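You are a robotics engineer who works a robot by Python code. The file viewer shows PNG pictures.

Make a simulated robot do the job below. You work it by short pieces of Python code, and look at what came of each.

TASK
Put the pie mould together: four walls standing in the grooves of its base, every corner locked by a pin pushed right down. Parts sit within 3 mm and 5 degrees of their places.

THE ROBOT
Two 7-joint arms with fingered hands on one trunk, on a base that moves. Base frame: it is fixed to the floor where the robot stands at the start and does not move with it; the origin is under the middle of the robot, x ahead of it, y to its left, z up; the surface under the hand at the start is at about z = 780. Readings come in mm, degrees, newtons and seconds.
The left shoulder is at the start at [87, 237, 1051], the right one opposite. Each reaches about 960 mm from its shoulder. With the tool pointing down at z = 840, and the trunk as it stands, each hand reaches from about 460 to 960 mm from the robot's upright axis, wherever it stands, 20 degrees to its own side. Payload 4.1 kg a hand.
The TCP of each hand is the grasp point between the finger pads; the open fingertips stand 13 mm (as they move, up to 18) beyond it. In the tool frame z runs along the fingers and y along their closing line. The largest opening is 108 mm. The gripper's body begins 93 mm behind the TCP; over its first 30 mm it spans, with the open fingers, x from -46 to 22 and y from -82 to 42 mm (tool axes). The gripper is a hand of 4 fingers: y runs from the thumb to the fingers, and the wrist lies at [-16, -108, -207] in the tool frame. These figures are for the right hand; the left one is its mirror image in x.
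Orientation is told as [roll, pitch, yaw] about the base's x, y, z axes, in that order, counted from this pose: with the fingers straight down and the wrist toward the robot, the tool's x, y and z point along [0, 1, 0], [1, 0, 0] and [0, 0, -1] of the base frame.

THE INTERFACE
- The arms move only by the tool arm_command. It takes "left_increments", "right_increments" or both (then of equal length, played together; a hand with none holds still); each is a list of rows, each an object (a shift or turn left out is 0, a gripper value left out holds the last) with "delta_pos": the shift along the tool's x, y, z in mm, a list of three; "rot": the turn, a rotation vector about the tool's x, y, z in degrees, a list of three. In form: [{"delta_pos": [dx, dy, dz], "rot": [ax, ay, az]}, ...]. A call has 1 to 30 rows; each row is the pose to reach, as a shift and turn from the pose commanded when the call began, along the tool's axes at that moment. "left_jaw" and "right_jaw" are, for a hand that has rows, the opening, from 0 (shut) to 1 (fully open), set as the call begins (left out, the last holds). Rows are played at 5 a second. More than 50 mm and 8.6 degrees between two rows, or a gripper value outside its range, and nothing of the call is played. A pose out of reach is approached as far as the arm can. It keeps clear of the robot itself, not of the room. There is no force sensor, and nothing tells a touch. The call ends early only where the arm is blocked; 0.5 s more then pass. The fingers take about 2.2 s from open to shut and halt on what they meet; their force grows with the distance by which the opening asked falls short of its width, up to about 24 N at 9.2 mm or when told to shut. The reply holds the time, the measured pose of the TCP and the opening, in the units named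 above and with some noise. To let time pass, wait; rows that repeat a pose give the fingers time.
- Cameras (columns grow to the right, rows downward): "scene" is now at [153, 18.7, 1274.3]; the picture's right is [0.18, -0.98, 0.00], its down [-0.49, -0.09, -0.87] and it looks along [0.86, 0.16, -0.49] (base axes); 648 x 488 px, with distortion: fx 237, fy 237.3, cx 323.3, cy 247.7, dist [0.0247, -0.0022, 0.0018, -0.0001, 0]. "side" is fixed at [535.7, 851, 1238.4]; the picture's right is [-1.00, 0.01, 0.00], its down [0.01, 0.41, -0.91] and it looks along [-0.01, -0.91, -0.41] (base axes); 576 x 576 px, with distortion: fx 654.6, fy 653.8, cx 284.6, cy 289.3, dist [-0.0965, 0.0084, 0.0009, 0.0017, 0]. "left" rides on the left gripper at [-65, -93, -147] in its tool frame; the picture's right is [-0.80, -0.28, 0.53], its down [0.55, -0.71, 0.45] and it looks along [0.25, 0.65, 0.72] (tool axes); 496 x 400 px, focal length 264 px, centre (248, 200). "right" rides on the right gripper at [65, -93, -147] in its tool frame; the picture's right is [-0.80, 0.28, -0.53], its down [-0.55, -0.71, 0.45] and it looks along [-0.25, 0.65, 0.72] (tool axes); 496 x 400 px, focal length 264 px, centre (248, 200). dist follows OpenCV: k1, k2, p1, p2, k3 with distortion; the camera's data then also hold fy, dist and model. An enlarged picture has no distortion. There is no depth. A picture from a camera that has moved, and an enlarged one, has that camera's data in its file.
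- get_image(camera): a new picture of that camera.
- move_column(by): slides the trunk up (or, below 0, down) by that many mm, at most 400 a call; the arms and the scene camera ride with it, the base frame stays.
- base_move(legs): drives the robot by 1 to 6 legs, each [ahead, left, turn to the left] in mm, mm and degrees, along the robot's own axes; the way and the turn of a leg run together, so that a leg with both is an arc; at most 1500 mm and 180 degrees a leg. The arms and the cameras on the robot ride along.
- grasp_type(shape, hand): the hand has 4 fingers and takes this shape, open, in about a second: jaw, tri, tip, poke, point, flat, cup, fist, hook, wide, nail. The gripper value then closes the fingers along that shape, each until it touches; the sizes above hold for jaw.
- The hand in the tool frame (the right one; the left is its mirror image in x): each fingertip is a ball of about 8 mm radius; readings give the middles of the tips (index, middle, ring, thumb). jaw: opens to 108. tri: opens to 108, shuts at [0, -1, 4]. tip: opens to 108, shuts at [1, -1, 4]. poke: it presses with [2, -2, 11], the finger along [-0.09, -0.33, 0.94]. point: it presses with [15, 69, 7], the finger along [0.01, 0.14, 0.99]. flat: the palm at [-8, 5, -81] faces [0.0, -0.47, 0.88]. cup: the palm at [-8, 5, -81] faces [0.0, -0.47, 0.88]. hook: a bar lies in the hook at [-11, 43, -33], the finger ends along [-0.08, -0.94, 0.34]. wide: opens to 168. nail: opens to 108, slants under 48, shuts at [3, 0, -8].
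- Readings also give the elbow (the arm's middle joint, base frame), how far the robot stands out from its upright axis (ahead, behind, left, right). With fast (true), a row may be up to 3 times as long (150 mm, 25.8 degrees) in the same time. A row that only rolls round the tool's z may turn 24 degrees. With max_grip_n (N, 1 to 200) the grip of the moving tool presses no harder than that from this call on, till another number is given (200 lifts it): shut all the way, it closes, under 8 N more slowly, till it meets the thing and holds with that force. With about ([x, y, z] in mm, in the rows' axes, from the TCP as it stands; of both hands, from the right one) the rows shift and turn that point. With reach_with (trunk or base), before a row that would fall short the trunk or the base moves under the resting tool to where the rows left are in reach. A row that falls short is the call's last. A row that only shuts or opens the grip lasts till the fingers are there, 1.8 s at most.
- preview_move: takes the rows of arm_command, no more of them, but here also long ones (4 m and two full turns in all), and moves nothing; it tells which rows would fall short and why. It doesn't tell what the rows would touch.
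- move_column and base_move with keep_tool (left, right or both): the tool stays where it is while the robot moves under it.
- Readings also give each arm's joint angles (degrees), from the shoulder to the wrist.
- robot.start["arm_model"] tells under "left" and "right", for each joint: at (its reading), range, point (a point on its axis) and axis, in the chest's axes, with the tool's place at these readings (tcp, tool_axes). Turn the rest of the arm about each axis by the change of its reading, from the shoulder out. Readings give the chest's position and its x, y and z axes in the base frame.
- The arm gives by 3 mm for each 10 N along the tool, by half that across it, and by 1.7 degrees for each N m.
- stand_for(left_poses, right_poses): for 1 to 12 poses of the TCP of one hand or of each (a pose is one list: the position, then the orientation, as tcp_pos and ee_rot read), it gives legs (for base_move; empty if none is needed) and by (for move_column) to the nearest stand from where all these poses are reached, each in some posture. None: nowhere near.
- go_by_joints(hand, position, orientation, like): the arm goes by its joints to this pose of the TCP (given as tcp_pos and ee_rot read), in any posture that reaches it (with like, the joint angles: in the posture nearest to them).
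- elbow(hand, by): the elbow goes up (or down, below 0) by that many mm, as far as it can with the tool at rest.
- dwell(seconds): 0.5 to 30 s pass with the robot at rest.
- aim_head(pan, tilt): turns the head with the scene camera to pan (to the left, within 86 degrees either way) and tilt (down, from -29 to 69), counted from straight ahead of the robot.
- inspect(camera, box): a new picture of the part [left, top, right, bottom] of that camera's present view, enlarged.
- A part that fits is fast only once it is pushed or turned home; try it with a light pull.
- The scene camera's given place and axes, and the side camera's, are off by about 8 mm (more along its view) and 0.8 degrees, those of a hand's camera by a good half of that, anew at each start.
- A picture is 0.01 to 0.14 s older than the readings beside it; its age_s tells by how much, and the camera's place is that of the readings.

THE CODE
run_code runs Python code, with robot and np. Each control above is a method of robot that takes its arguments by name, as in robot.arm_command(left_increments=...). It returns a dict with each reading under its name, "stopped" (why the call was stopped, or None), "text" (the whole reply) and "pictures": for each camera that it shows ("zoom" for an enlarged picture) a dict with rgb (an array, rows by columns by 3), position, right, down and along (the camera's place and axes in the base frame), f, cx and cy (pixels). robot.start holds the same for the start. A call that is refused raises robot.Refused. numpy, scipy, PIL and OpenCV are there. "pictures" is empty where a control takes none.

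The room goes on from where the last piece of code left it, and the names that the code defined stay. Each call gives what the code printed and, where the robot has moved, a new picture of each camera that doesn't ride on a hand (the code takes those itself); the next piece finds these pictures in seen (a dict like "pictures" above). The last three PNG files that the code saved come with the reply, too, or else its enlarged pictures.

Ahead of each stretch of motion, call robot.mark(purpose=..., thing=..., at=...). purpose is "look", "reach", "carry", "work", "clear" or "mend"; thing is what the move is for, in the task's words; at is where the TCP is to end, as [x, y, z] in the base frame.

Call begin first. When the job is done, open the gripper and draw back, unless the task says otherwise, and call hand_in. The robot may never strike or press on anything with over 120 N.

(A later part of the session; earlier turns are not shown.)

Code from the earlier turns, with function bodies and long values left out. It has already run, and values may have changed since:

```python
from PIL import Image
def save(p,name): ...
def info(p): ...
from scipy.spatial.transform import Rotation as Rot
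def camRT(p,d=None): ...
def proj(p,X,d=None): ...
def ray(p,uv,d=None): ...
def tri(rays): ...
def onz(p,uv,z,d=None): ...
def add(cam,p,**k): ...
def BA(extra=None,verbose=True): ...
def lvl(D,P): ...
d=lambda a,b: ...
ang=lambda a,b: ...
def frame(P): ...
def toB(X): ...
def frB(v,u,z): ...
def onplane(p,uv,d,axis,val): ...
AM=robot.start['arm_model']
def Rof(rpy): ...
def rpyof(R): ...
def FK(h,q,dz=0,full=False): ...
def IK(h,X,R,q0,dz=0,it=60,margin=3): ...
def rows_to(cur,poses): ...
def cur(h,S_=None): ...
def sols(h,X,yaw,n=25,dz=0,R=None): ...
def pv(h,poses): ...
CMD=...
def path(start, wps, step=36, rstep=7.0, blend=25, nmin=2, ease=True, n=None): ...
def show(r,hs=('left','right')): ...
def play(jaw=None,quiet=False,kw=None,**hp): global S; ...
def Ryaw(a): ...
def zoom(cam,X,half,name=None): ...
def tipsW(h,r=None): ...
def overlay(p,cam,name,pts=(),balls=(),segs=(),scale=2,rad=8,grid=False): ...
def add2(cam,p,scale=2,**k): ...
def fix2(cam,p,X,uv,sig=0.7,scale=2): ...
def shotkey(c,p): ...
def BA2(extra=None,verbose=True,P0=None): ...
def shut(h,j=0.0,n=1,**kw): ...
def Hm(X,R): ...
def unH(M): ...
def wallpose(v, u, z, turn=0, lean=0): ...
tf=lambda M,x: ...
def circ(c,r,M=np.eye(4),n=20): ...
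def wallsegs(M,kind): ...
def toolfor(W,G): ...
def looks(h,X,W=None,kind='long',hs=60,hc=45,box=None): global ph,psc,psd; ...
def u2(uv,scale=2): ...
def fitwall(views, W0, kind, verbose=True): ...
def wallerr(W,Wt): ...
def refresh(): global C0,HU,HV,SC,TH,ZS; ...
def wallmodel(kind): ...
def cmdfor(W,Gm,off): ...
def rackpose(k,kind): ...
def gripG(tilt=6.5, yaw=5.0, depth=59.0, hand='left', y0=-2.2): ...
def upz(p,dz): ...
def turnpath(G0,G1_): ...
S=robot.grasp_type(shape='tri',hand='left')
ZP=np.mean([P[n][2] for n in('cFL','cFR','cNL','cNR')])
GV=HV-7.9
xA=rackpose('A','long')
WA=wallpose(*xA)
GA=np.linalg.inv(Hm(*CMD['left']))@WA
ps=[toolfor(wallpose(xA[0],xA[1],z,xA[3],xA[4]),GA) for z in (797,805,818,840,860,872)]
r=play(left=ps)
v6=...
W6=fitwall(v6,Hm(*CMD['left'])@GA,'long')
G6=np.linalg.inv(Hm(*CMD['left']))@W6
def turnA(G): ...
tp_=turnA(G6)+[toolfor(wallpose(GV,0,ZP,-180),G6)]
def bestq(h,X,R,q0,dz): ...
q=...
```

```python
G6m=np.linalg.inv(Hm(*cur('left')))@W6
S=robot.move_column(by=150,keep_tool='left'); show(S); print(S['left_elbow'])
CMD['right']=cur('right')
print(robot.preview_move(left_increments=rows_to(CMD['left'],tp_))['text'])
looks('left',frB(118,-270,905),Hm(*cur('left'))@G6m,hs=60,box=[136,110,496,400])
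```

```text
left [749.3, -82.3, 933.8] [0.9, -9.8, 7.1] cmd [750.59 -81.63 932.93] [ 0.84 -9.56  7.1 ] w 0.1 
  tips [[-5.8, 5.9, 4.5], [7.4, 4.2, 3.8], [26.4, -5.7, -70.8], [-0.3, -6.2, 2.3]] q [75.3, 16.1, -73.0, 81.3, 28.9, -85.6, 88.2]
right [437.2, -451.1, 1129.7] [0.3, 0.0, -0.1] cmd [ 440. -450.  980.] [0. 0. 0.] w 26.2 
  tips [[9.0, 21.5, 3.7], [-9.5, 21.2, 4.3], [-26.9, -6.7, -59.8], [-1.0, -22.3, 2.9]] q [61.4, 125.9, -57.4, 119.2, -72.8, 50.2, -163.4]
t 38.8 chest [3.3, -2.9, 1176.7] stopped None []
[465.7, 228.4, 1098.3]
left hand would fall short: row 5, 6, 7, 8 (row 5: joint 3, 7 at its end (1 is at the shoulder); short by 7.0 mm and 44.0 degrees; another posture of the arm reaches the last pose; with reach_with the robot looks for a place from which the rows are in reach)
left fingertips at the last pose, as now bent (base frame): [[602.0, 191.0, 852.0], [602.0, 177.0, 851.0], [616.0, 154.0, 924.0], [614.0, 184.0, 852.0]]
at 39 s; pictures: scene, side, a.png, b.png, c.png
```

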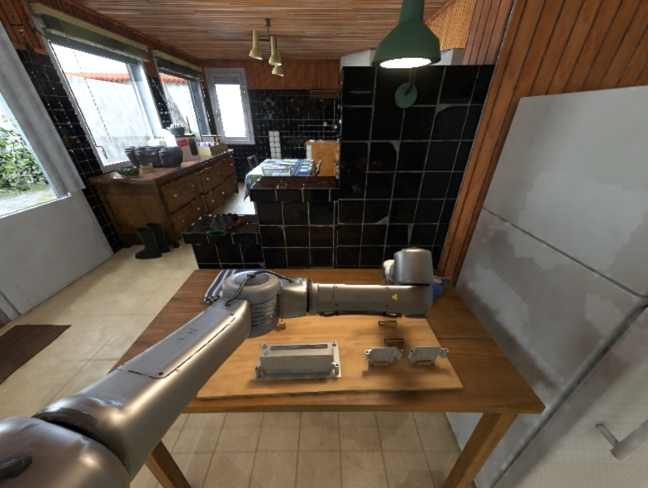

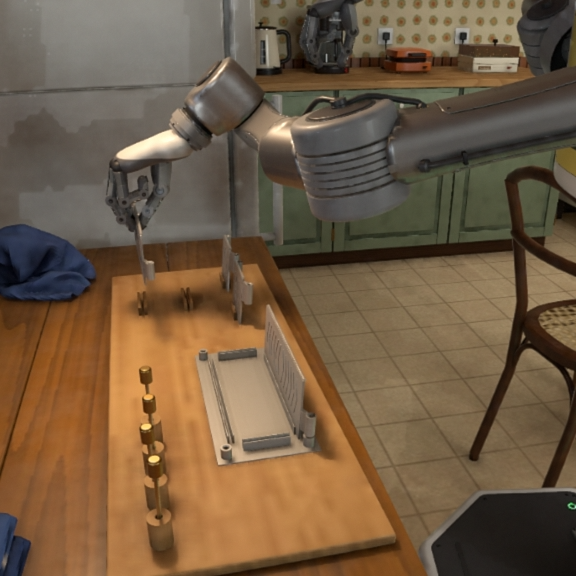

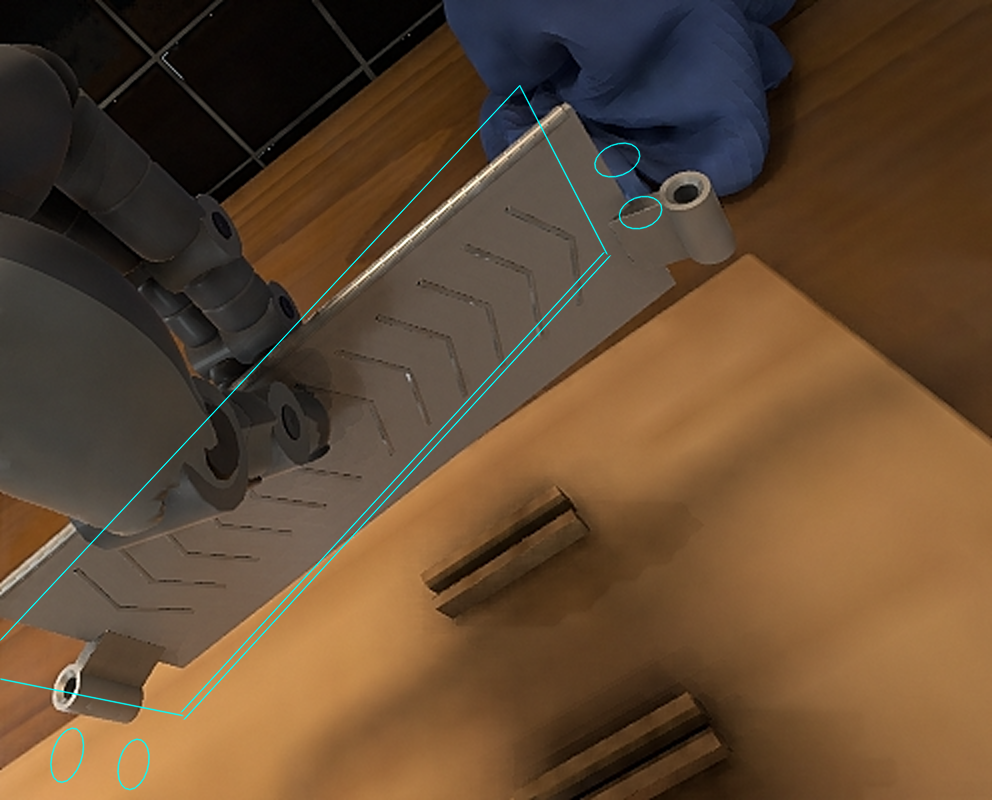

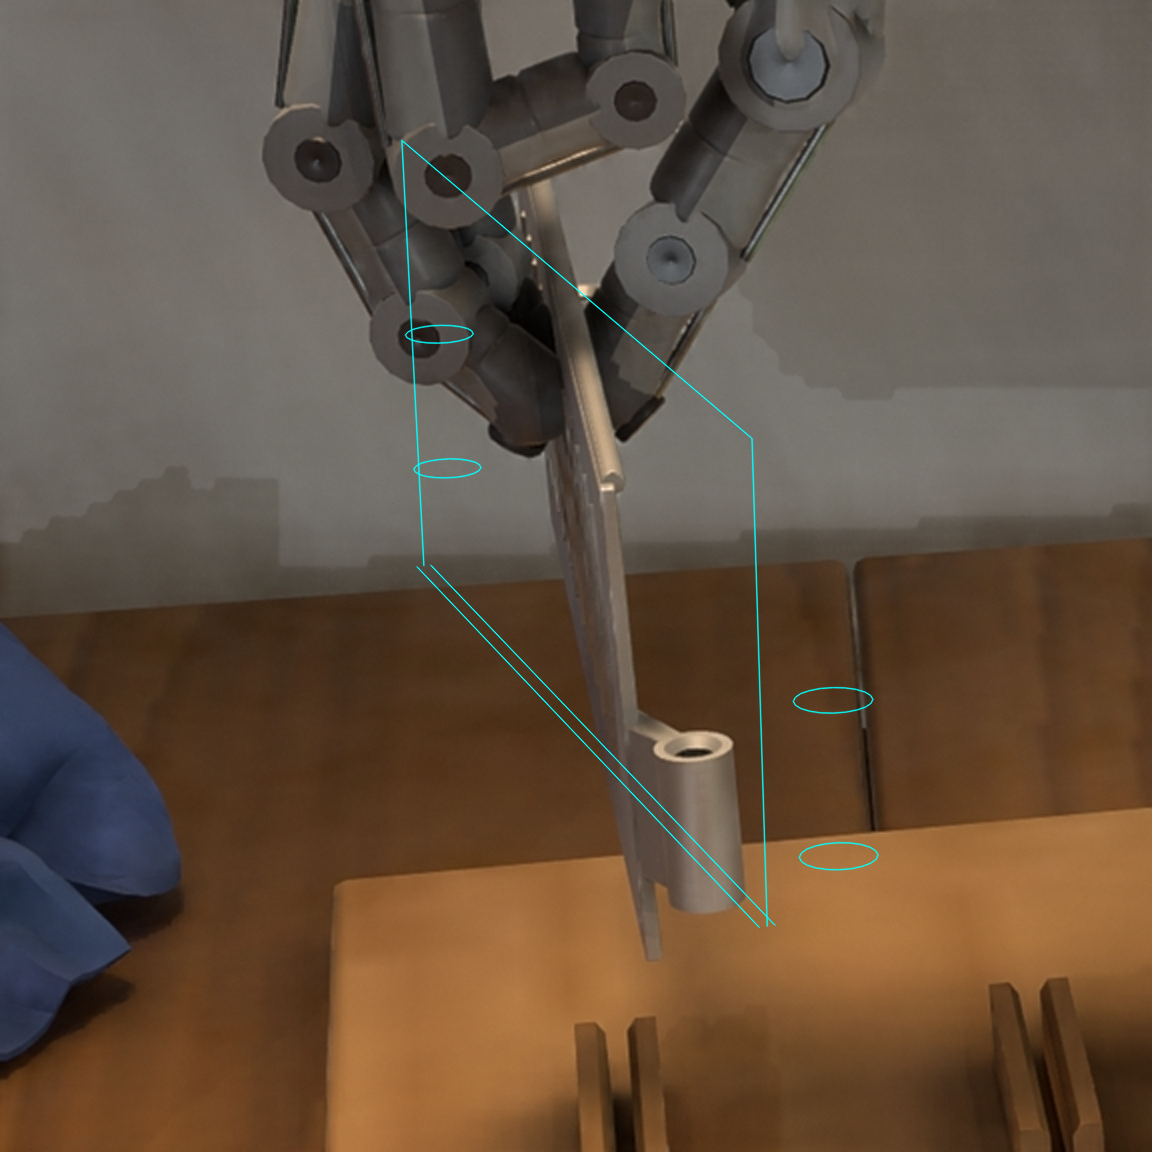

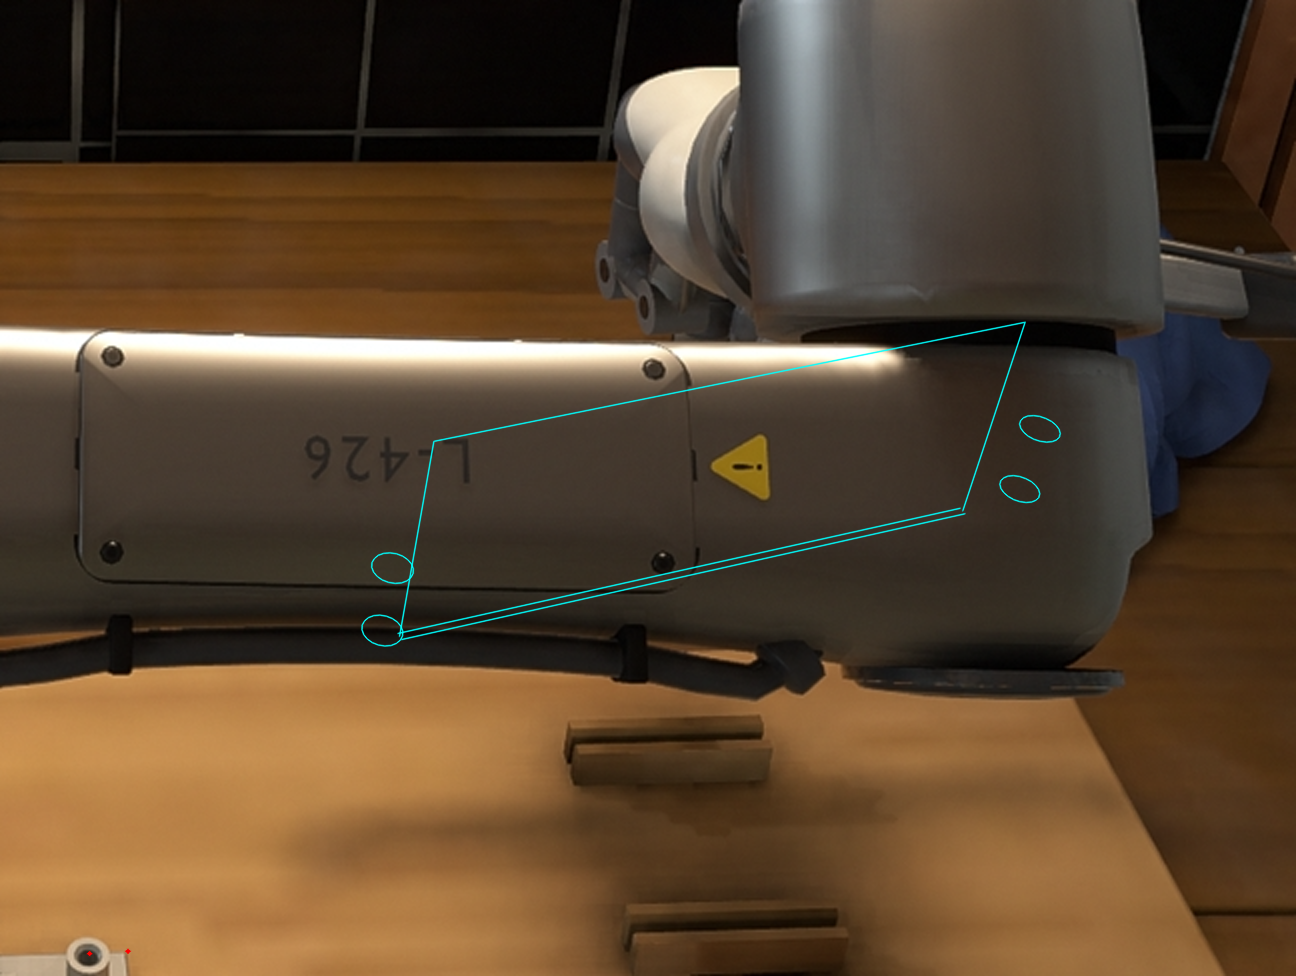

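```python
v7=[('side',psd,{},dict(kL=(693,745),tL=(612,481),bL=(653,959))),
('left',ph,{},dict(kL=(68,690),kR=(686,190),tR=(566,105),boR=(676,283),boL=(183,667)))]
W7=fitwall(v7,Hm(*CMD['left'])@GA,'long'); print(wallerr(W7,Hm(*CMD['left'])@GA))
G7=np.linalg.inv(Hm(*CMD['left']))@W7; print(G7)
tp_=turnA(G7); ps=path(CMD['left'],tp_,step=40,rstep=8.0); print(len(ps))
r=robot.preview_move(left_increments=rows_to(CMD['left'],ps[:30])); print(r['text'])
q=np.array(S['left_joint angles'])
for X,R in ps[::2]:
    q,e=IK('left',X,R,q,dz=134); print(X,rpyof(R),q,round(e,1))
```

```text
rms 0.4 max 0.88
side [ 0.03  0.    0.01 -0.    0.    0.  ]
left [-0.14 -0.27  0.23  0.2  -0.02  0.14]
kL [ 103.8  -184.91  908.5 ]
kR [ 113.44 -395.01  913.93]
bL [ 112.44 -196.29  870.87]
bR [ 121.09 -384.85  875.74]
tL [ 111.23 -194.39  946.27]
tR [ 119.88 -382.95  951.14]
(array([3.2 , 0.8 , 1.48]), array([ 1.39, -2.74,  2.82]))
[[ -0.13  -0.99   0.04  -1.54]
 [ -0.98   0.14   0.16 -12.07]
 [ -0.16  -0.02  -0.99  58.41]
 [  0.     0.     0.     1.  ]]
27
left hand would fall short: row 25, 26, 27 (row 25: joint 3, 7 at its end (1 is at the shoulder); short by 3.0 mm and 42.0 degrees; another posture of the arm reaches the last pose; with reach_with the robot looks for a place from which the rows are in reach)
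left fingertips at the last pose, as now bent (base frame): [[598.0, 190.0, 875.0], [601.0, 176.0, 876.0], [623.0, 162.0, 949.0], [612.0, 186.0, 875.0]]
[749.55 -73.53 936.45] [ 1.16 -9.48  4.38] [ 75.06  17.72 -72.88  82.29  29.63 -83.38  85.71] 0.0
[742.75 -37.31 949.5 ] [ 2.28 -9.04 -9.17] [ 73.49  27.29 -71.87  92.08  32.68 -75.25  74.68] 0.2
[730.16  -8.83 950.54] [  2.28  -9.04 -24.53] [ 71.43  35.91 -71.33  98.85  37.77 -63.11  61.38] 0.0
[717.48  19.39 951.3 ] [  2.28  -9.04 -39.88] [ 71.13  43.61 -71.84 102.29  48.48 -50.34  44.26] 0.0
[704.    45.32 951.6 ] [  2.28  -9.04 -55.24] [ 73.86  49.92 -74.74 102.9   67.7  -39.27  20.54] 0.0
[690.03  69.83 951.6 ] [  2.28  -9.04 -70.6 ] [ 77.5   53.44 -76.42  99.75  96.83 -36.8  -13.7 ] 0.0
[676.    93.81 951.6 ] [  2.28  -9.04 -85.95] [ 76.23  53.51 -71.14  92.79 117.36 -48.32 -43.7 ] 0.0
[661.53 113.25 951.6 ] [   2.28   -9.04 -101.31] [ 74.49  51.47 -65.89  85.49 125.74 -63.53 -62.65] 0.0
[647.01 132.23 951.6 ] [   2.28   -9.04 -116.67] [ 74.44  48.89 -63.49  78.86 129.63 -78.07 -77.06] 0.0
[634.19 148.76 950.94] [   2.28   -9.04 -132.03] [ 75.32  45.86 -62.86  73.22 130.75 -91.29 -89.37] 0.1
[623.82 161.74 949.32] [   2.28   -9.04 -147.38] [  76.52   42.57  -63.3    69.05  129.77 -102.78 -100.72] 0.1
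[613.7  174.68 946.25] [   2.28   -9.04 -162.74] [  77.47   40.12  -64.6    67.76  127.34 -111.98 -111.73] 0.0
[607.59 184.84 914.38] [   2.28   -9.04 -175.77] [  80.99   38.17  -76.88   66.69  127.7  -112.   -126.91] 0.0
[605.99 184.92 877.6 ] [   2.28   -9.04 -175.77] [  78.4    36.51  -77.84   65.25  125.21 -109.96 -128.99] 0.0
at 39 s; pictures: scene, side
```

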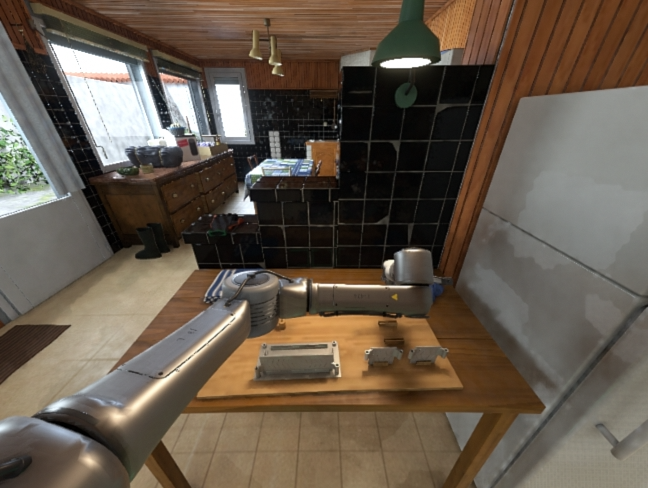

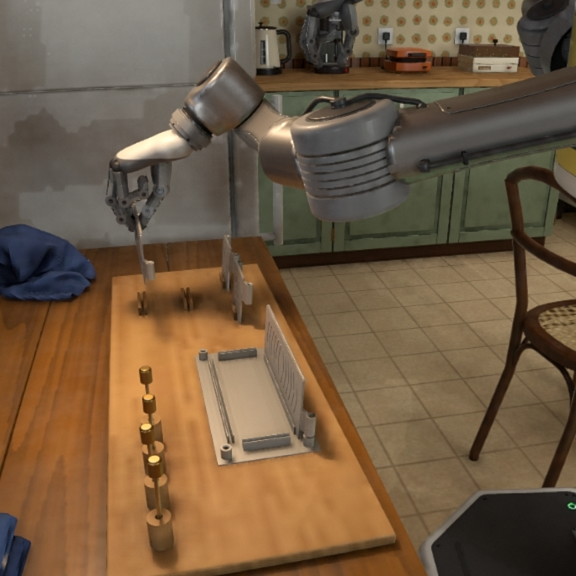

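```python
def pvs(h,ps):
    r=robot.preview_move(**{h+'_increments':rows_to(CMD[h],ps[:30])}); return r['text'].split('\n')[0][:170]
for i in (22,23,24,25): print(i,ps[i-1][0],rpyof(ps[i-1][1]),pvs('left',ps[:i]))
def var(l): 
    p_=path(CMD['left'],[toolfor(wallpose(*a),G7) for a in l],step=40,rstep=8.0); print(len(p_),pvs('left',p_)); return p_
var([(120,-250,890,-10),(100,-170,890,-70),(80,-100,890,-130),(55,-40,890,-180),(GV,0,868,-180),(GV,0,815,-180)])
var([(120,-250,890,-10),(80,-100,895,-40),(30,20,895,-90),(10,60,895,-150),(20,30,892,-180),(GV,0,875,-180),(GV,0,815,-180)])
var([(120,-250,890,-10),(105,-170,885,-50),(85,-100,885,-90),(60,-45,880,-130),(50,-10,876,-160),(GV+2,0,845,-172),(GV,0,815,-180)])
_=var([(120,-250,890,-10),(60,-200,890,-50),(0,-120,890,-110),(0,-60,890,-180),(GV,0,880,-180),(GV,0,815,-180)])
```

```text
22 [618.63 168.22 948.52] [   2.28   -9.04 -155.06] every row is in reach
23 [613.7  174.68 946.25] [   2.28   -9.04 -162.74] every row is in reach
24 [610.09 180.99 936.51] [   2.28   -9.04 -170.42] every row is in reach
25 [607.59 184.84 914.38] [   2.28   -9.04 -175.77] left hand would fall short: row 25 (row 25: joint 3, 7 at its end (1 is at the shoulder); short by 3.0 mm and 42.0 degrees; another posture of the arm reaches the last po
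28 left hand would fall short: row 25, 26, 27, 28 (row 25: joint 3, 7 at its end (1 is at the shoulder); short by 4.0 mm and 40.0 degrees; another posture of the arm reaches
28 left hand would fall short: row 25, 26, 27, 28 (row 25: joint 3, 7 at its end (1 is at the shoulder); short by 2.0 mm and 42.0 degrees; another posture of the arm reaches
25 left hand would fall short: row 24, 25 (row 24: joint 6, 7 at its end (1 is at the shoulder); short by 6.0 mm and 96.0 degrees; another posture of the arm reaches the las
29 left hand would fall short: row 25, 26, 27, 28, 29 (row 25: joint 3, 5, 7 at its end (1 is at the shoulder); short by 4.0 mm and 43.0 degrees; another posture of the arm
at 39 s; pictures: scene, side
```

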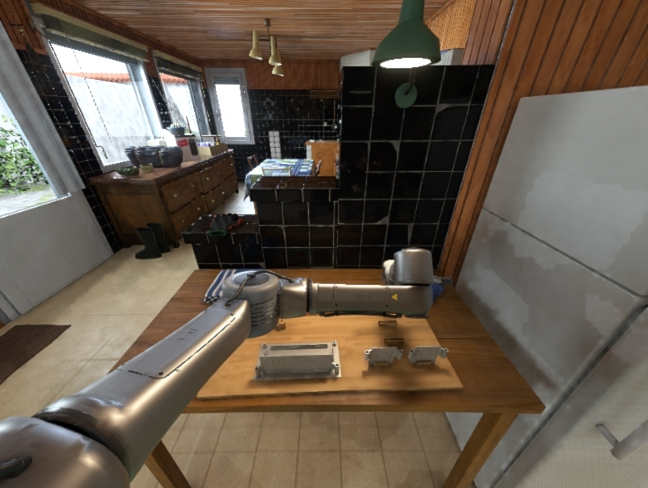

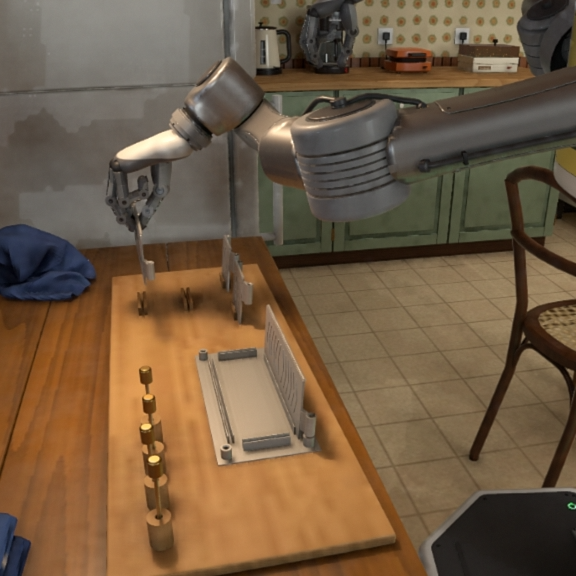

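```python
def rows_to(cur_,poses):
    X0,R0_=cur_; out=[]; prev=np.zeros(3)
    for X,R in poses:
        rv=np.degrees(Rot.from_matrix(R0_.T@R).as_rotvec()); n=np.linalg.norm(rv)
        if n>90:
            alt=rv/n*(n-360)
            if np.linalg.norm(alt-prev)<np.linalg.norm(rv-prev): rv=alt
        prev=rv
        out.append(dict(delta_pos=[float(v) for v in R0_.T@(np.array(X)-X0)],rot=[float(v) for v in rv]))
    return out
print(pvs('left',ps)); print([np.round(r_['rot'],1) for r_ in rows_to(CMD['left'],ps)[-5:]])
```

```text
every row is in reach
[array([ -4.5, -27.2, 167.3]), array([ -4.8, -28.6, 174.9]), array([ -4.9, -29.6, 180.2]), array([ -4.9, -29.6, 180.2]), array([ -4.9, -29.6, 180.2])]
at 39 s; pictures: scene, side
```

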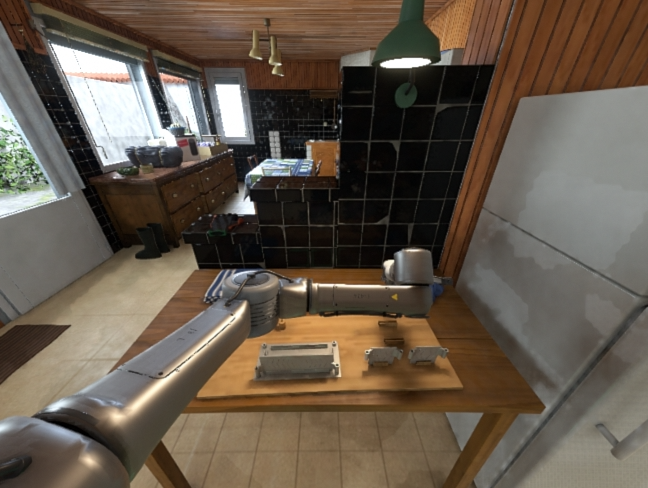

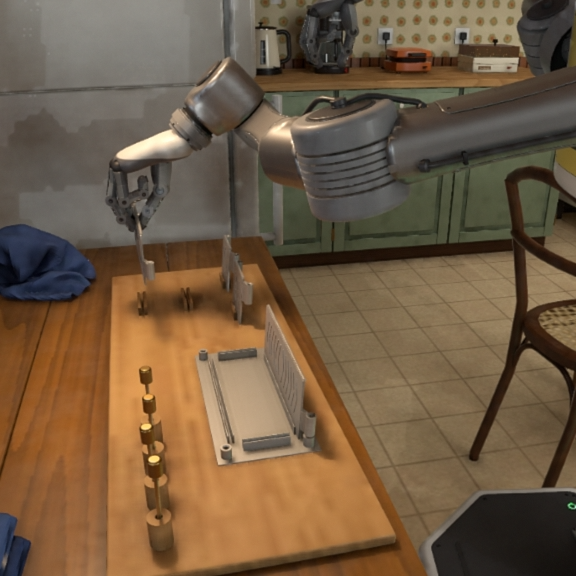

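```python
robot.mark(purpose='carry',thing='far long wall',at=list(toolfor(wallpose(GV,0,ZP,-180),G7)[0]))
ps=path(CMD['left'],tp_,step=40,rstep=8.0,n=30)
r=play(left=ps); print(r['left_elbow'])
looks('left',frB(37,0,835),Hm(*CMD['left'])@G7,hs=75,hc=40,box=[136,110,496,400])
```

```text
left [605.2, 184.4, 879.5] [2.2, -9.0, -175.8] cmd [605.99 184.92 877.6 ] [   2.28   -9.04 -175.77] w 0.1 
  tips [[-9.6, 6.1, 5.3], [11.0, 3.4, 4.1], [26.4, -5.7, -70.8], [-0.3, -6.2, 2.3]] q [81.0, 37.7, -82.5, 66.8, 128.6, -107.2, -130.0]
t 45.2 chest [4.2, -1.7, 1175.8] stopped None []
[456.6, 349.0, 1172.4]
at 45 s; pictures: scene, side, a.png, b.png, c.png
```

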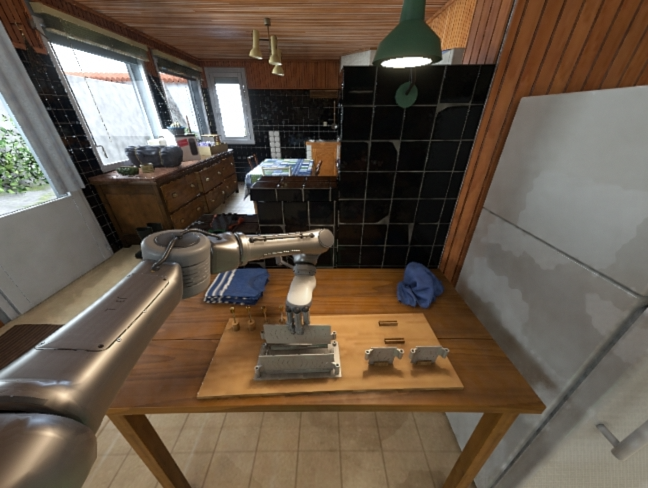

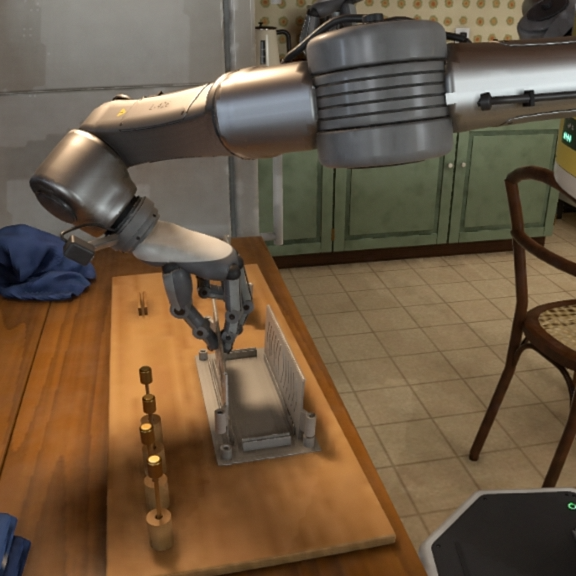

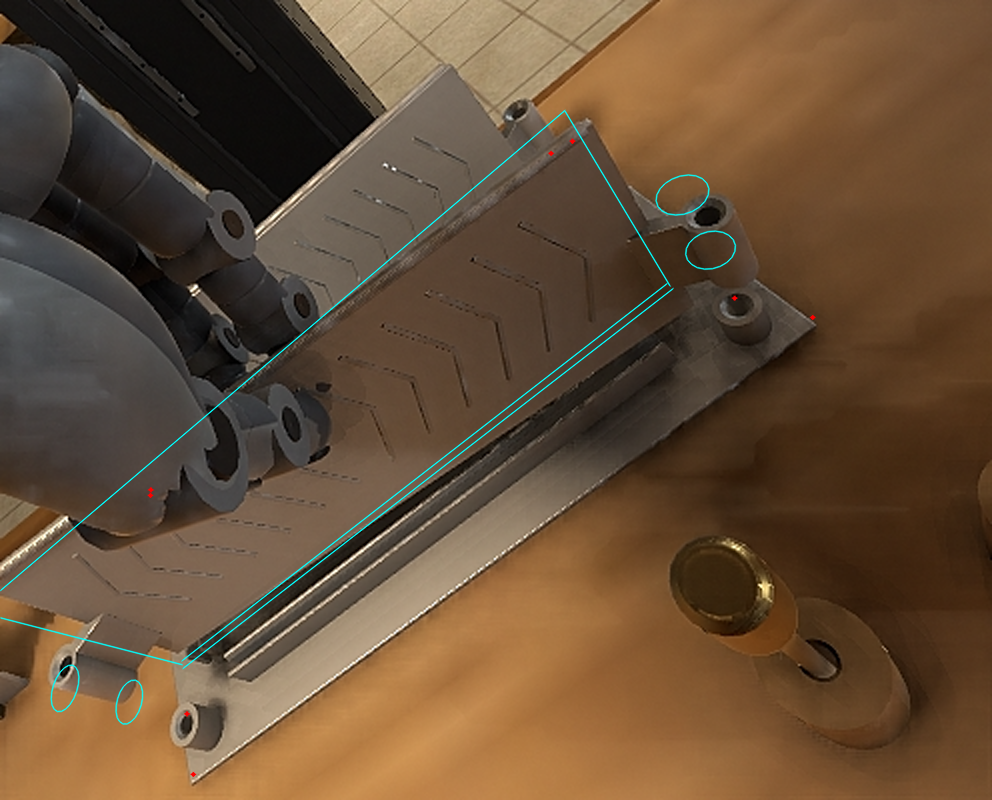

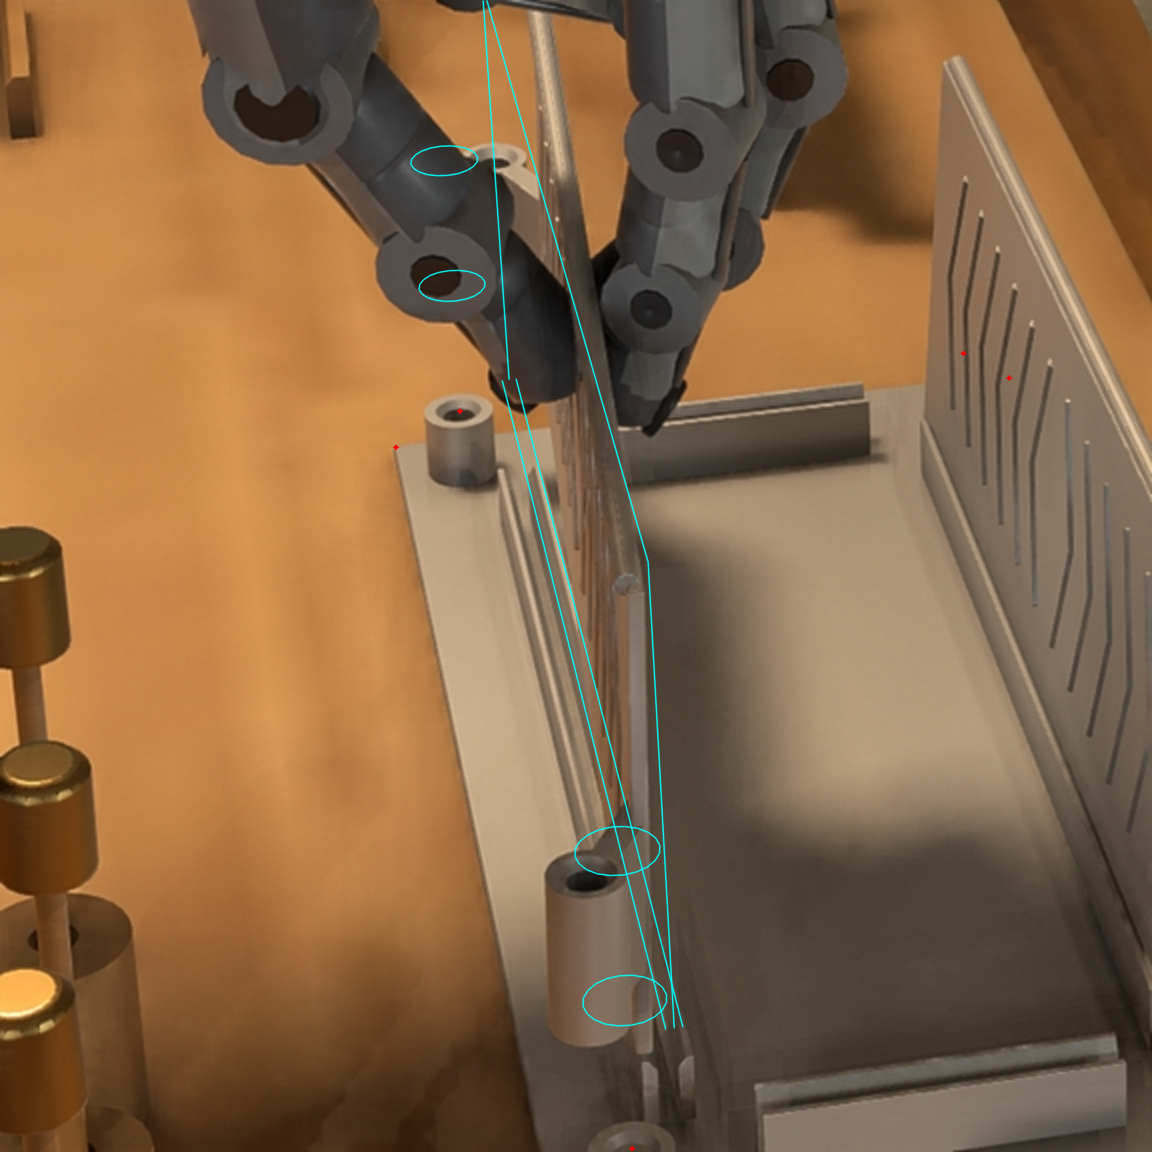

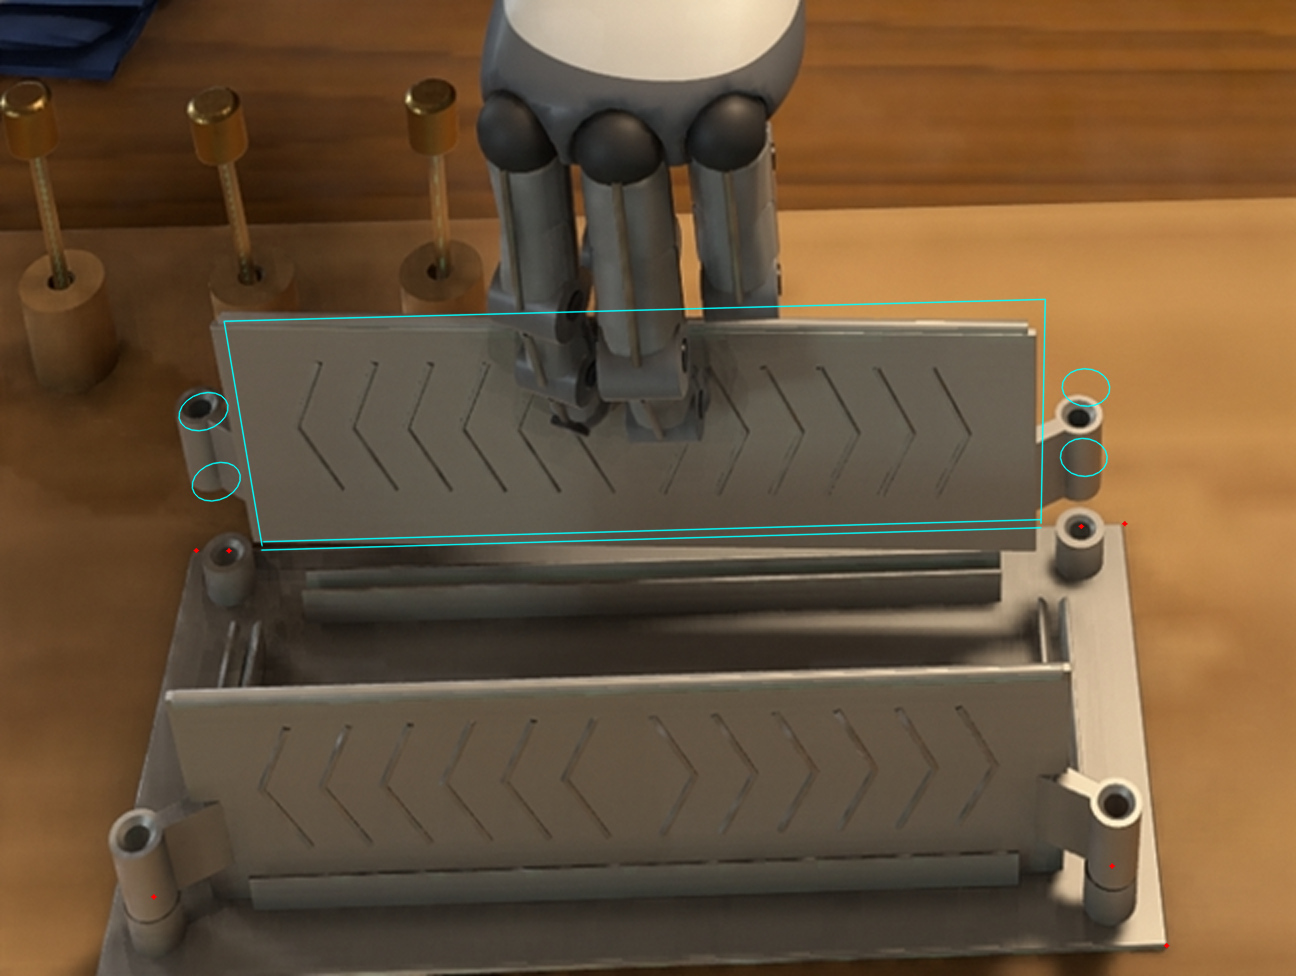

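```python
v8=[('scene',psc,dict(sFL=(227,551),sFR=(1079,526),cFR=(1123,524),cNR=(1166,944),cFL=(195,551)),dict(kR=(200,407),kL=(1078,415),tR=(218,318),tL=(1027,324),biR=(254,541),biL=(1035,550))),
('side',psd,dict(sFR=(459,411),cFR=(395,448),sFL=(632,1149)),dict(kR=(585,875),kL=(497,158),tR=(627,583),bR=(644,1052))),
('left',ph,dict(sFL=(737,305),sFR=(186,723),cFL=(816,324),cFR=(192,783)),dict(kR=(708,213),kL=(64,668),tR=(587,124),boR=(686,308),boL=(172,649)))]
W8=fitwall(v8,Hm(*CMD['left'])@G7,'long'); print(wallerr(W8,wallpose(GV,0,818,-180)))
G8=np.linalg.inv(Hm(*CMD['left']))@W8; print(G8)
r=play(left=path(CMD['left'],[toolfor(wallpose(GV,0,810,-180),G8)],n=4),kw=dict(max_grip_n=12))
looks('left',frB(37,0,825),Hm(*CMD['left'])@G8,hs=75,hc=40,box=[136,110,496,400])
```

```text
rms 0.76 max 2.74
scene [ 0.1  -0.03 -0.08  0.    0.04  0.05]
side [-0.   -0.01 -0.    0.01 -0.   -0.  ]
left [-0.1  -0.63  0.8   0.35 -0.02 -0.07]
kL [  36.49 -103.43  856.54]
kR [ 49.59 106.53 853.72]
bL [ 29.76 -92.72 818.33]
bR [ 41.52  95.71 815.8 ]
tL [ 29.51 -91.69 893.76]
tR [ 41.26  96.75 891.22]
(array([-1.56,  1.5 , -0.93]), array([-0.79, -0.75, -3.56]))
[[ -0.07  -1.     0.03  -2.84]
 [ -0.98   0.08   0.17 -10.48]
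 [ -0.17  -0.01  -0.98  59.56]
 [  0.     0.     0.     1.  ]]
left [607.9, 183.1, 872.4] [1.5, -9.5, -172.1] cmd [608.85 183.11 870.53] [   1.57   -9.87 -172.08] w 0.1 
  tips [[-10.0, 5.4, 3.4], [8.6, 6.3, 4.6], [26.4, -5.7, -70.8], [-0.9, -7.9, 2.5]] q [80.2, 36.8, -82.2, 64.5, 129.2, -106.8, -127.9]
t 46.5 chest [4.3, -1.9, 1175.8] stopped None []
at 47 s; pictures: scene, side, a.png, b.png, c.png
```

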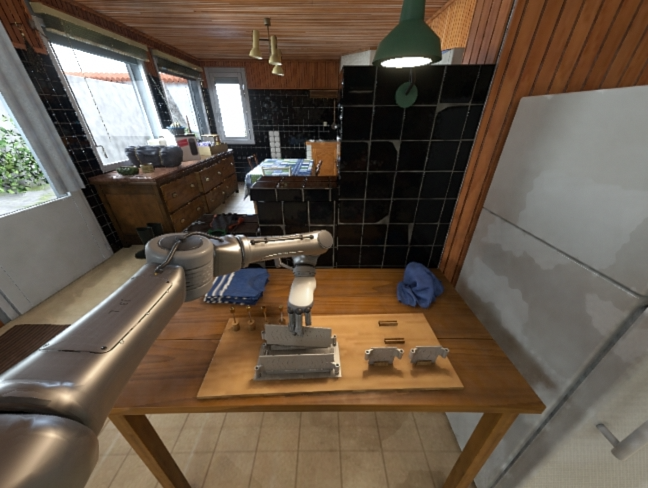

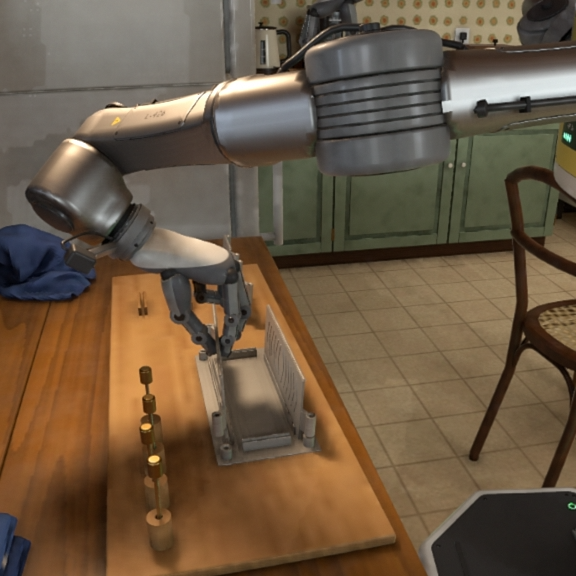

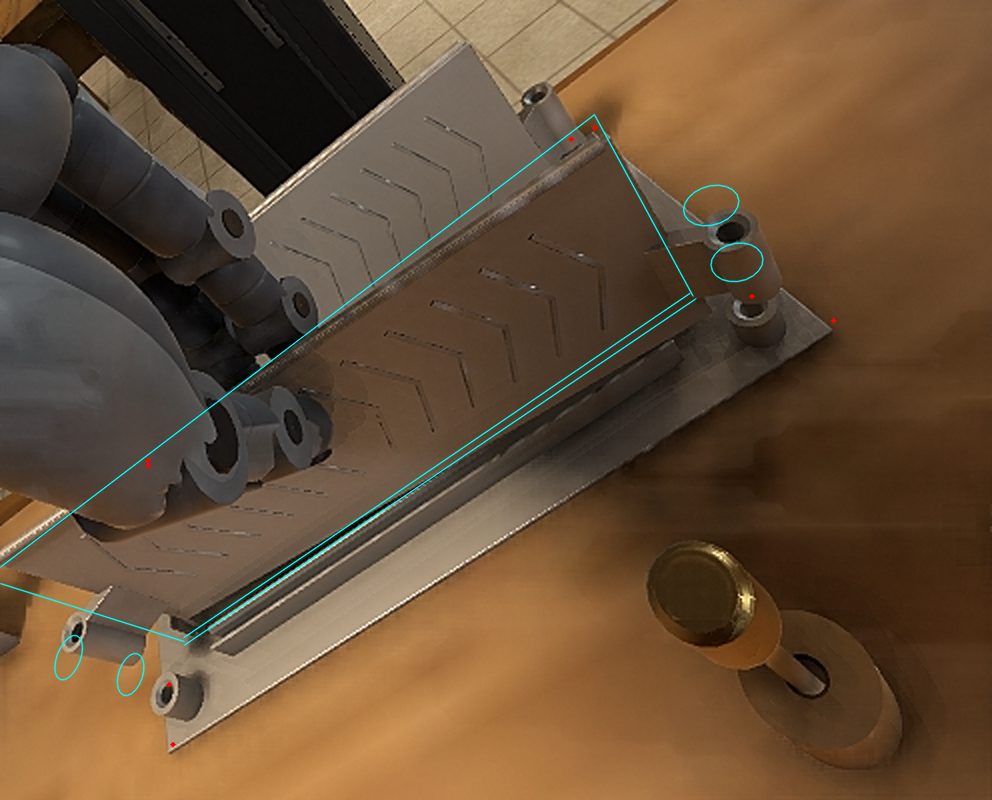

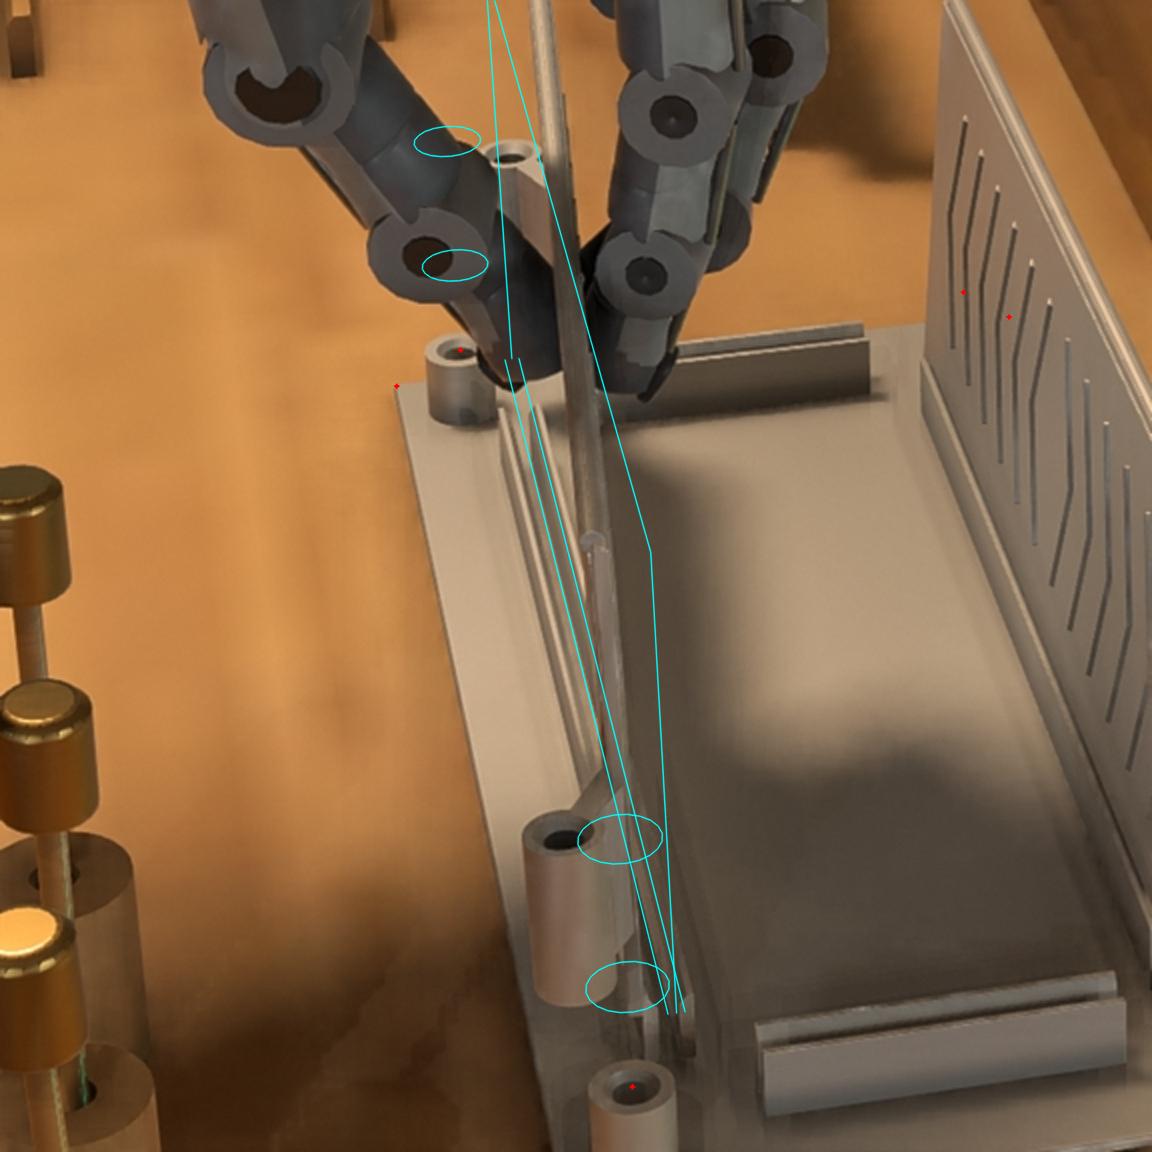

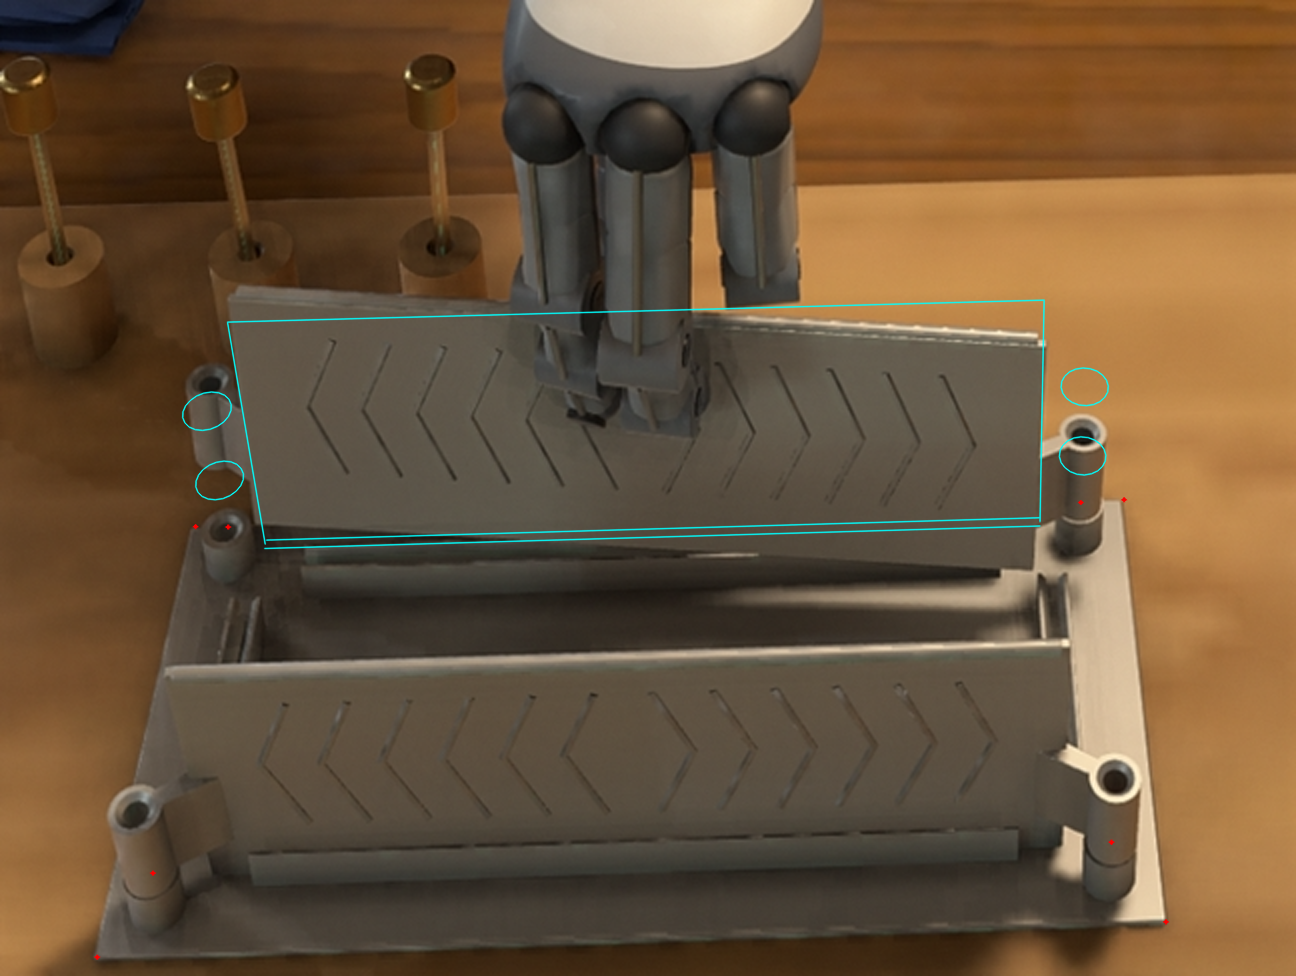

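```python
import time
ims=[]
for i in range(8):
    r=robot.inspect(camera='left',box=[136,110,496,400]); ims.append(np.asarray(r['pictures']['zoom']['rgb']).astype(np.uint8)); print({k:v for k,v in r.items() if k not in('pictures',)}, r['pictures']['zoom']['age_s']); time.sleep(0.2)
Image.fromarray(np.vstack([np.hstack([im[40:200,260:440] for im in ims[:4]]),np.hstack([im[40:200,260:440] for im in ims[4:]])])).resize((1440,640)).save('a.png')
```

```text
{'stopped': None, 'text': '1.38 times; it has an f, cx and cy of its own', '1.38 times; it has an f, cx and cy of its own': ''} 0.017
{'stopped': None, 'text': '1.38 times; it has an f, cx and cy of its own', '1.38 times; it has an f, cx and cy of its own': ''} 0.017
{'stopped': None, 'text': '1.38 times; it has an f, cx and cy of its own', '1.38 times; it has an f, cx and cy of its own': ''} 0.017
{'stopped': None, 'text': '1.38 times; it has an f, cx and cy of its own', '1.38 times; it has an f, cx and cy of its own': ''} 0.017
{'stopped': None, 'text': '1.38 times; it has an f, cx and cy of its own', '1.38 times; it has an f, cx and cy of its own': ''} 0.017
{'stopped': None, 'text': '1.38 times; it has an f, cx and cy of its own', '1.38 times; it has an f, cx and cy of its own': ''} 0.017
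{'stopped': None, 'text': '1.38 times; it has an f, cx and cy of its own', '1.38 times; it has an f, cx and cy of its own': ''} 0.017
{'stopped': None, 'text': '1.38 times; it has an f, cx and cy of its own', '1.38 times; it has an f, cx and cy of its own': ''} 0.017
at 47 s; pictures: a.png
```

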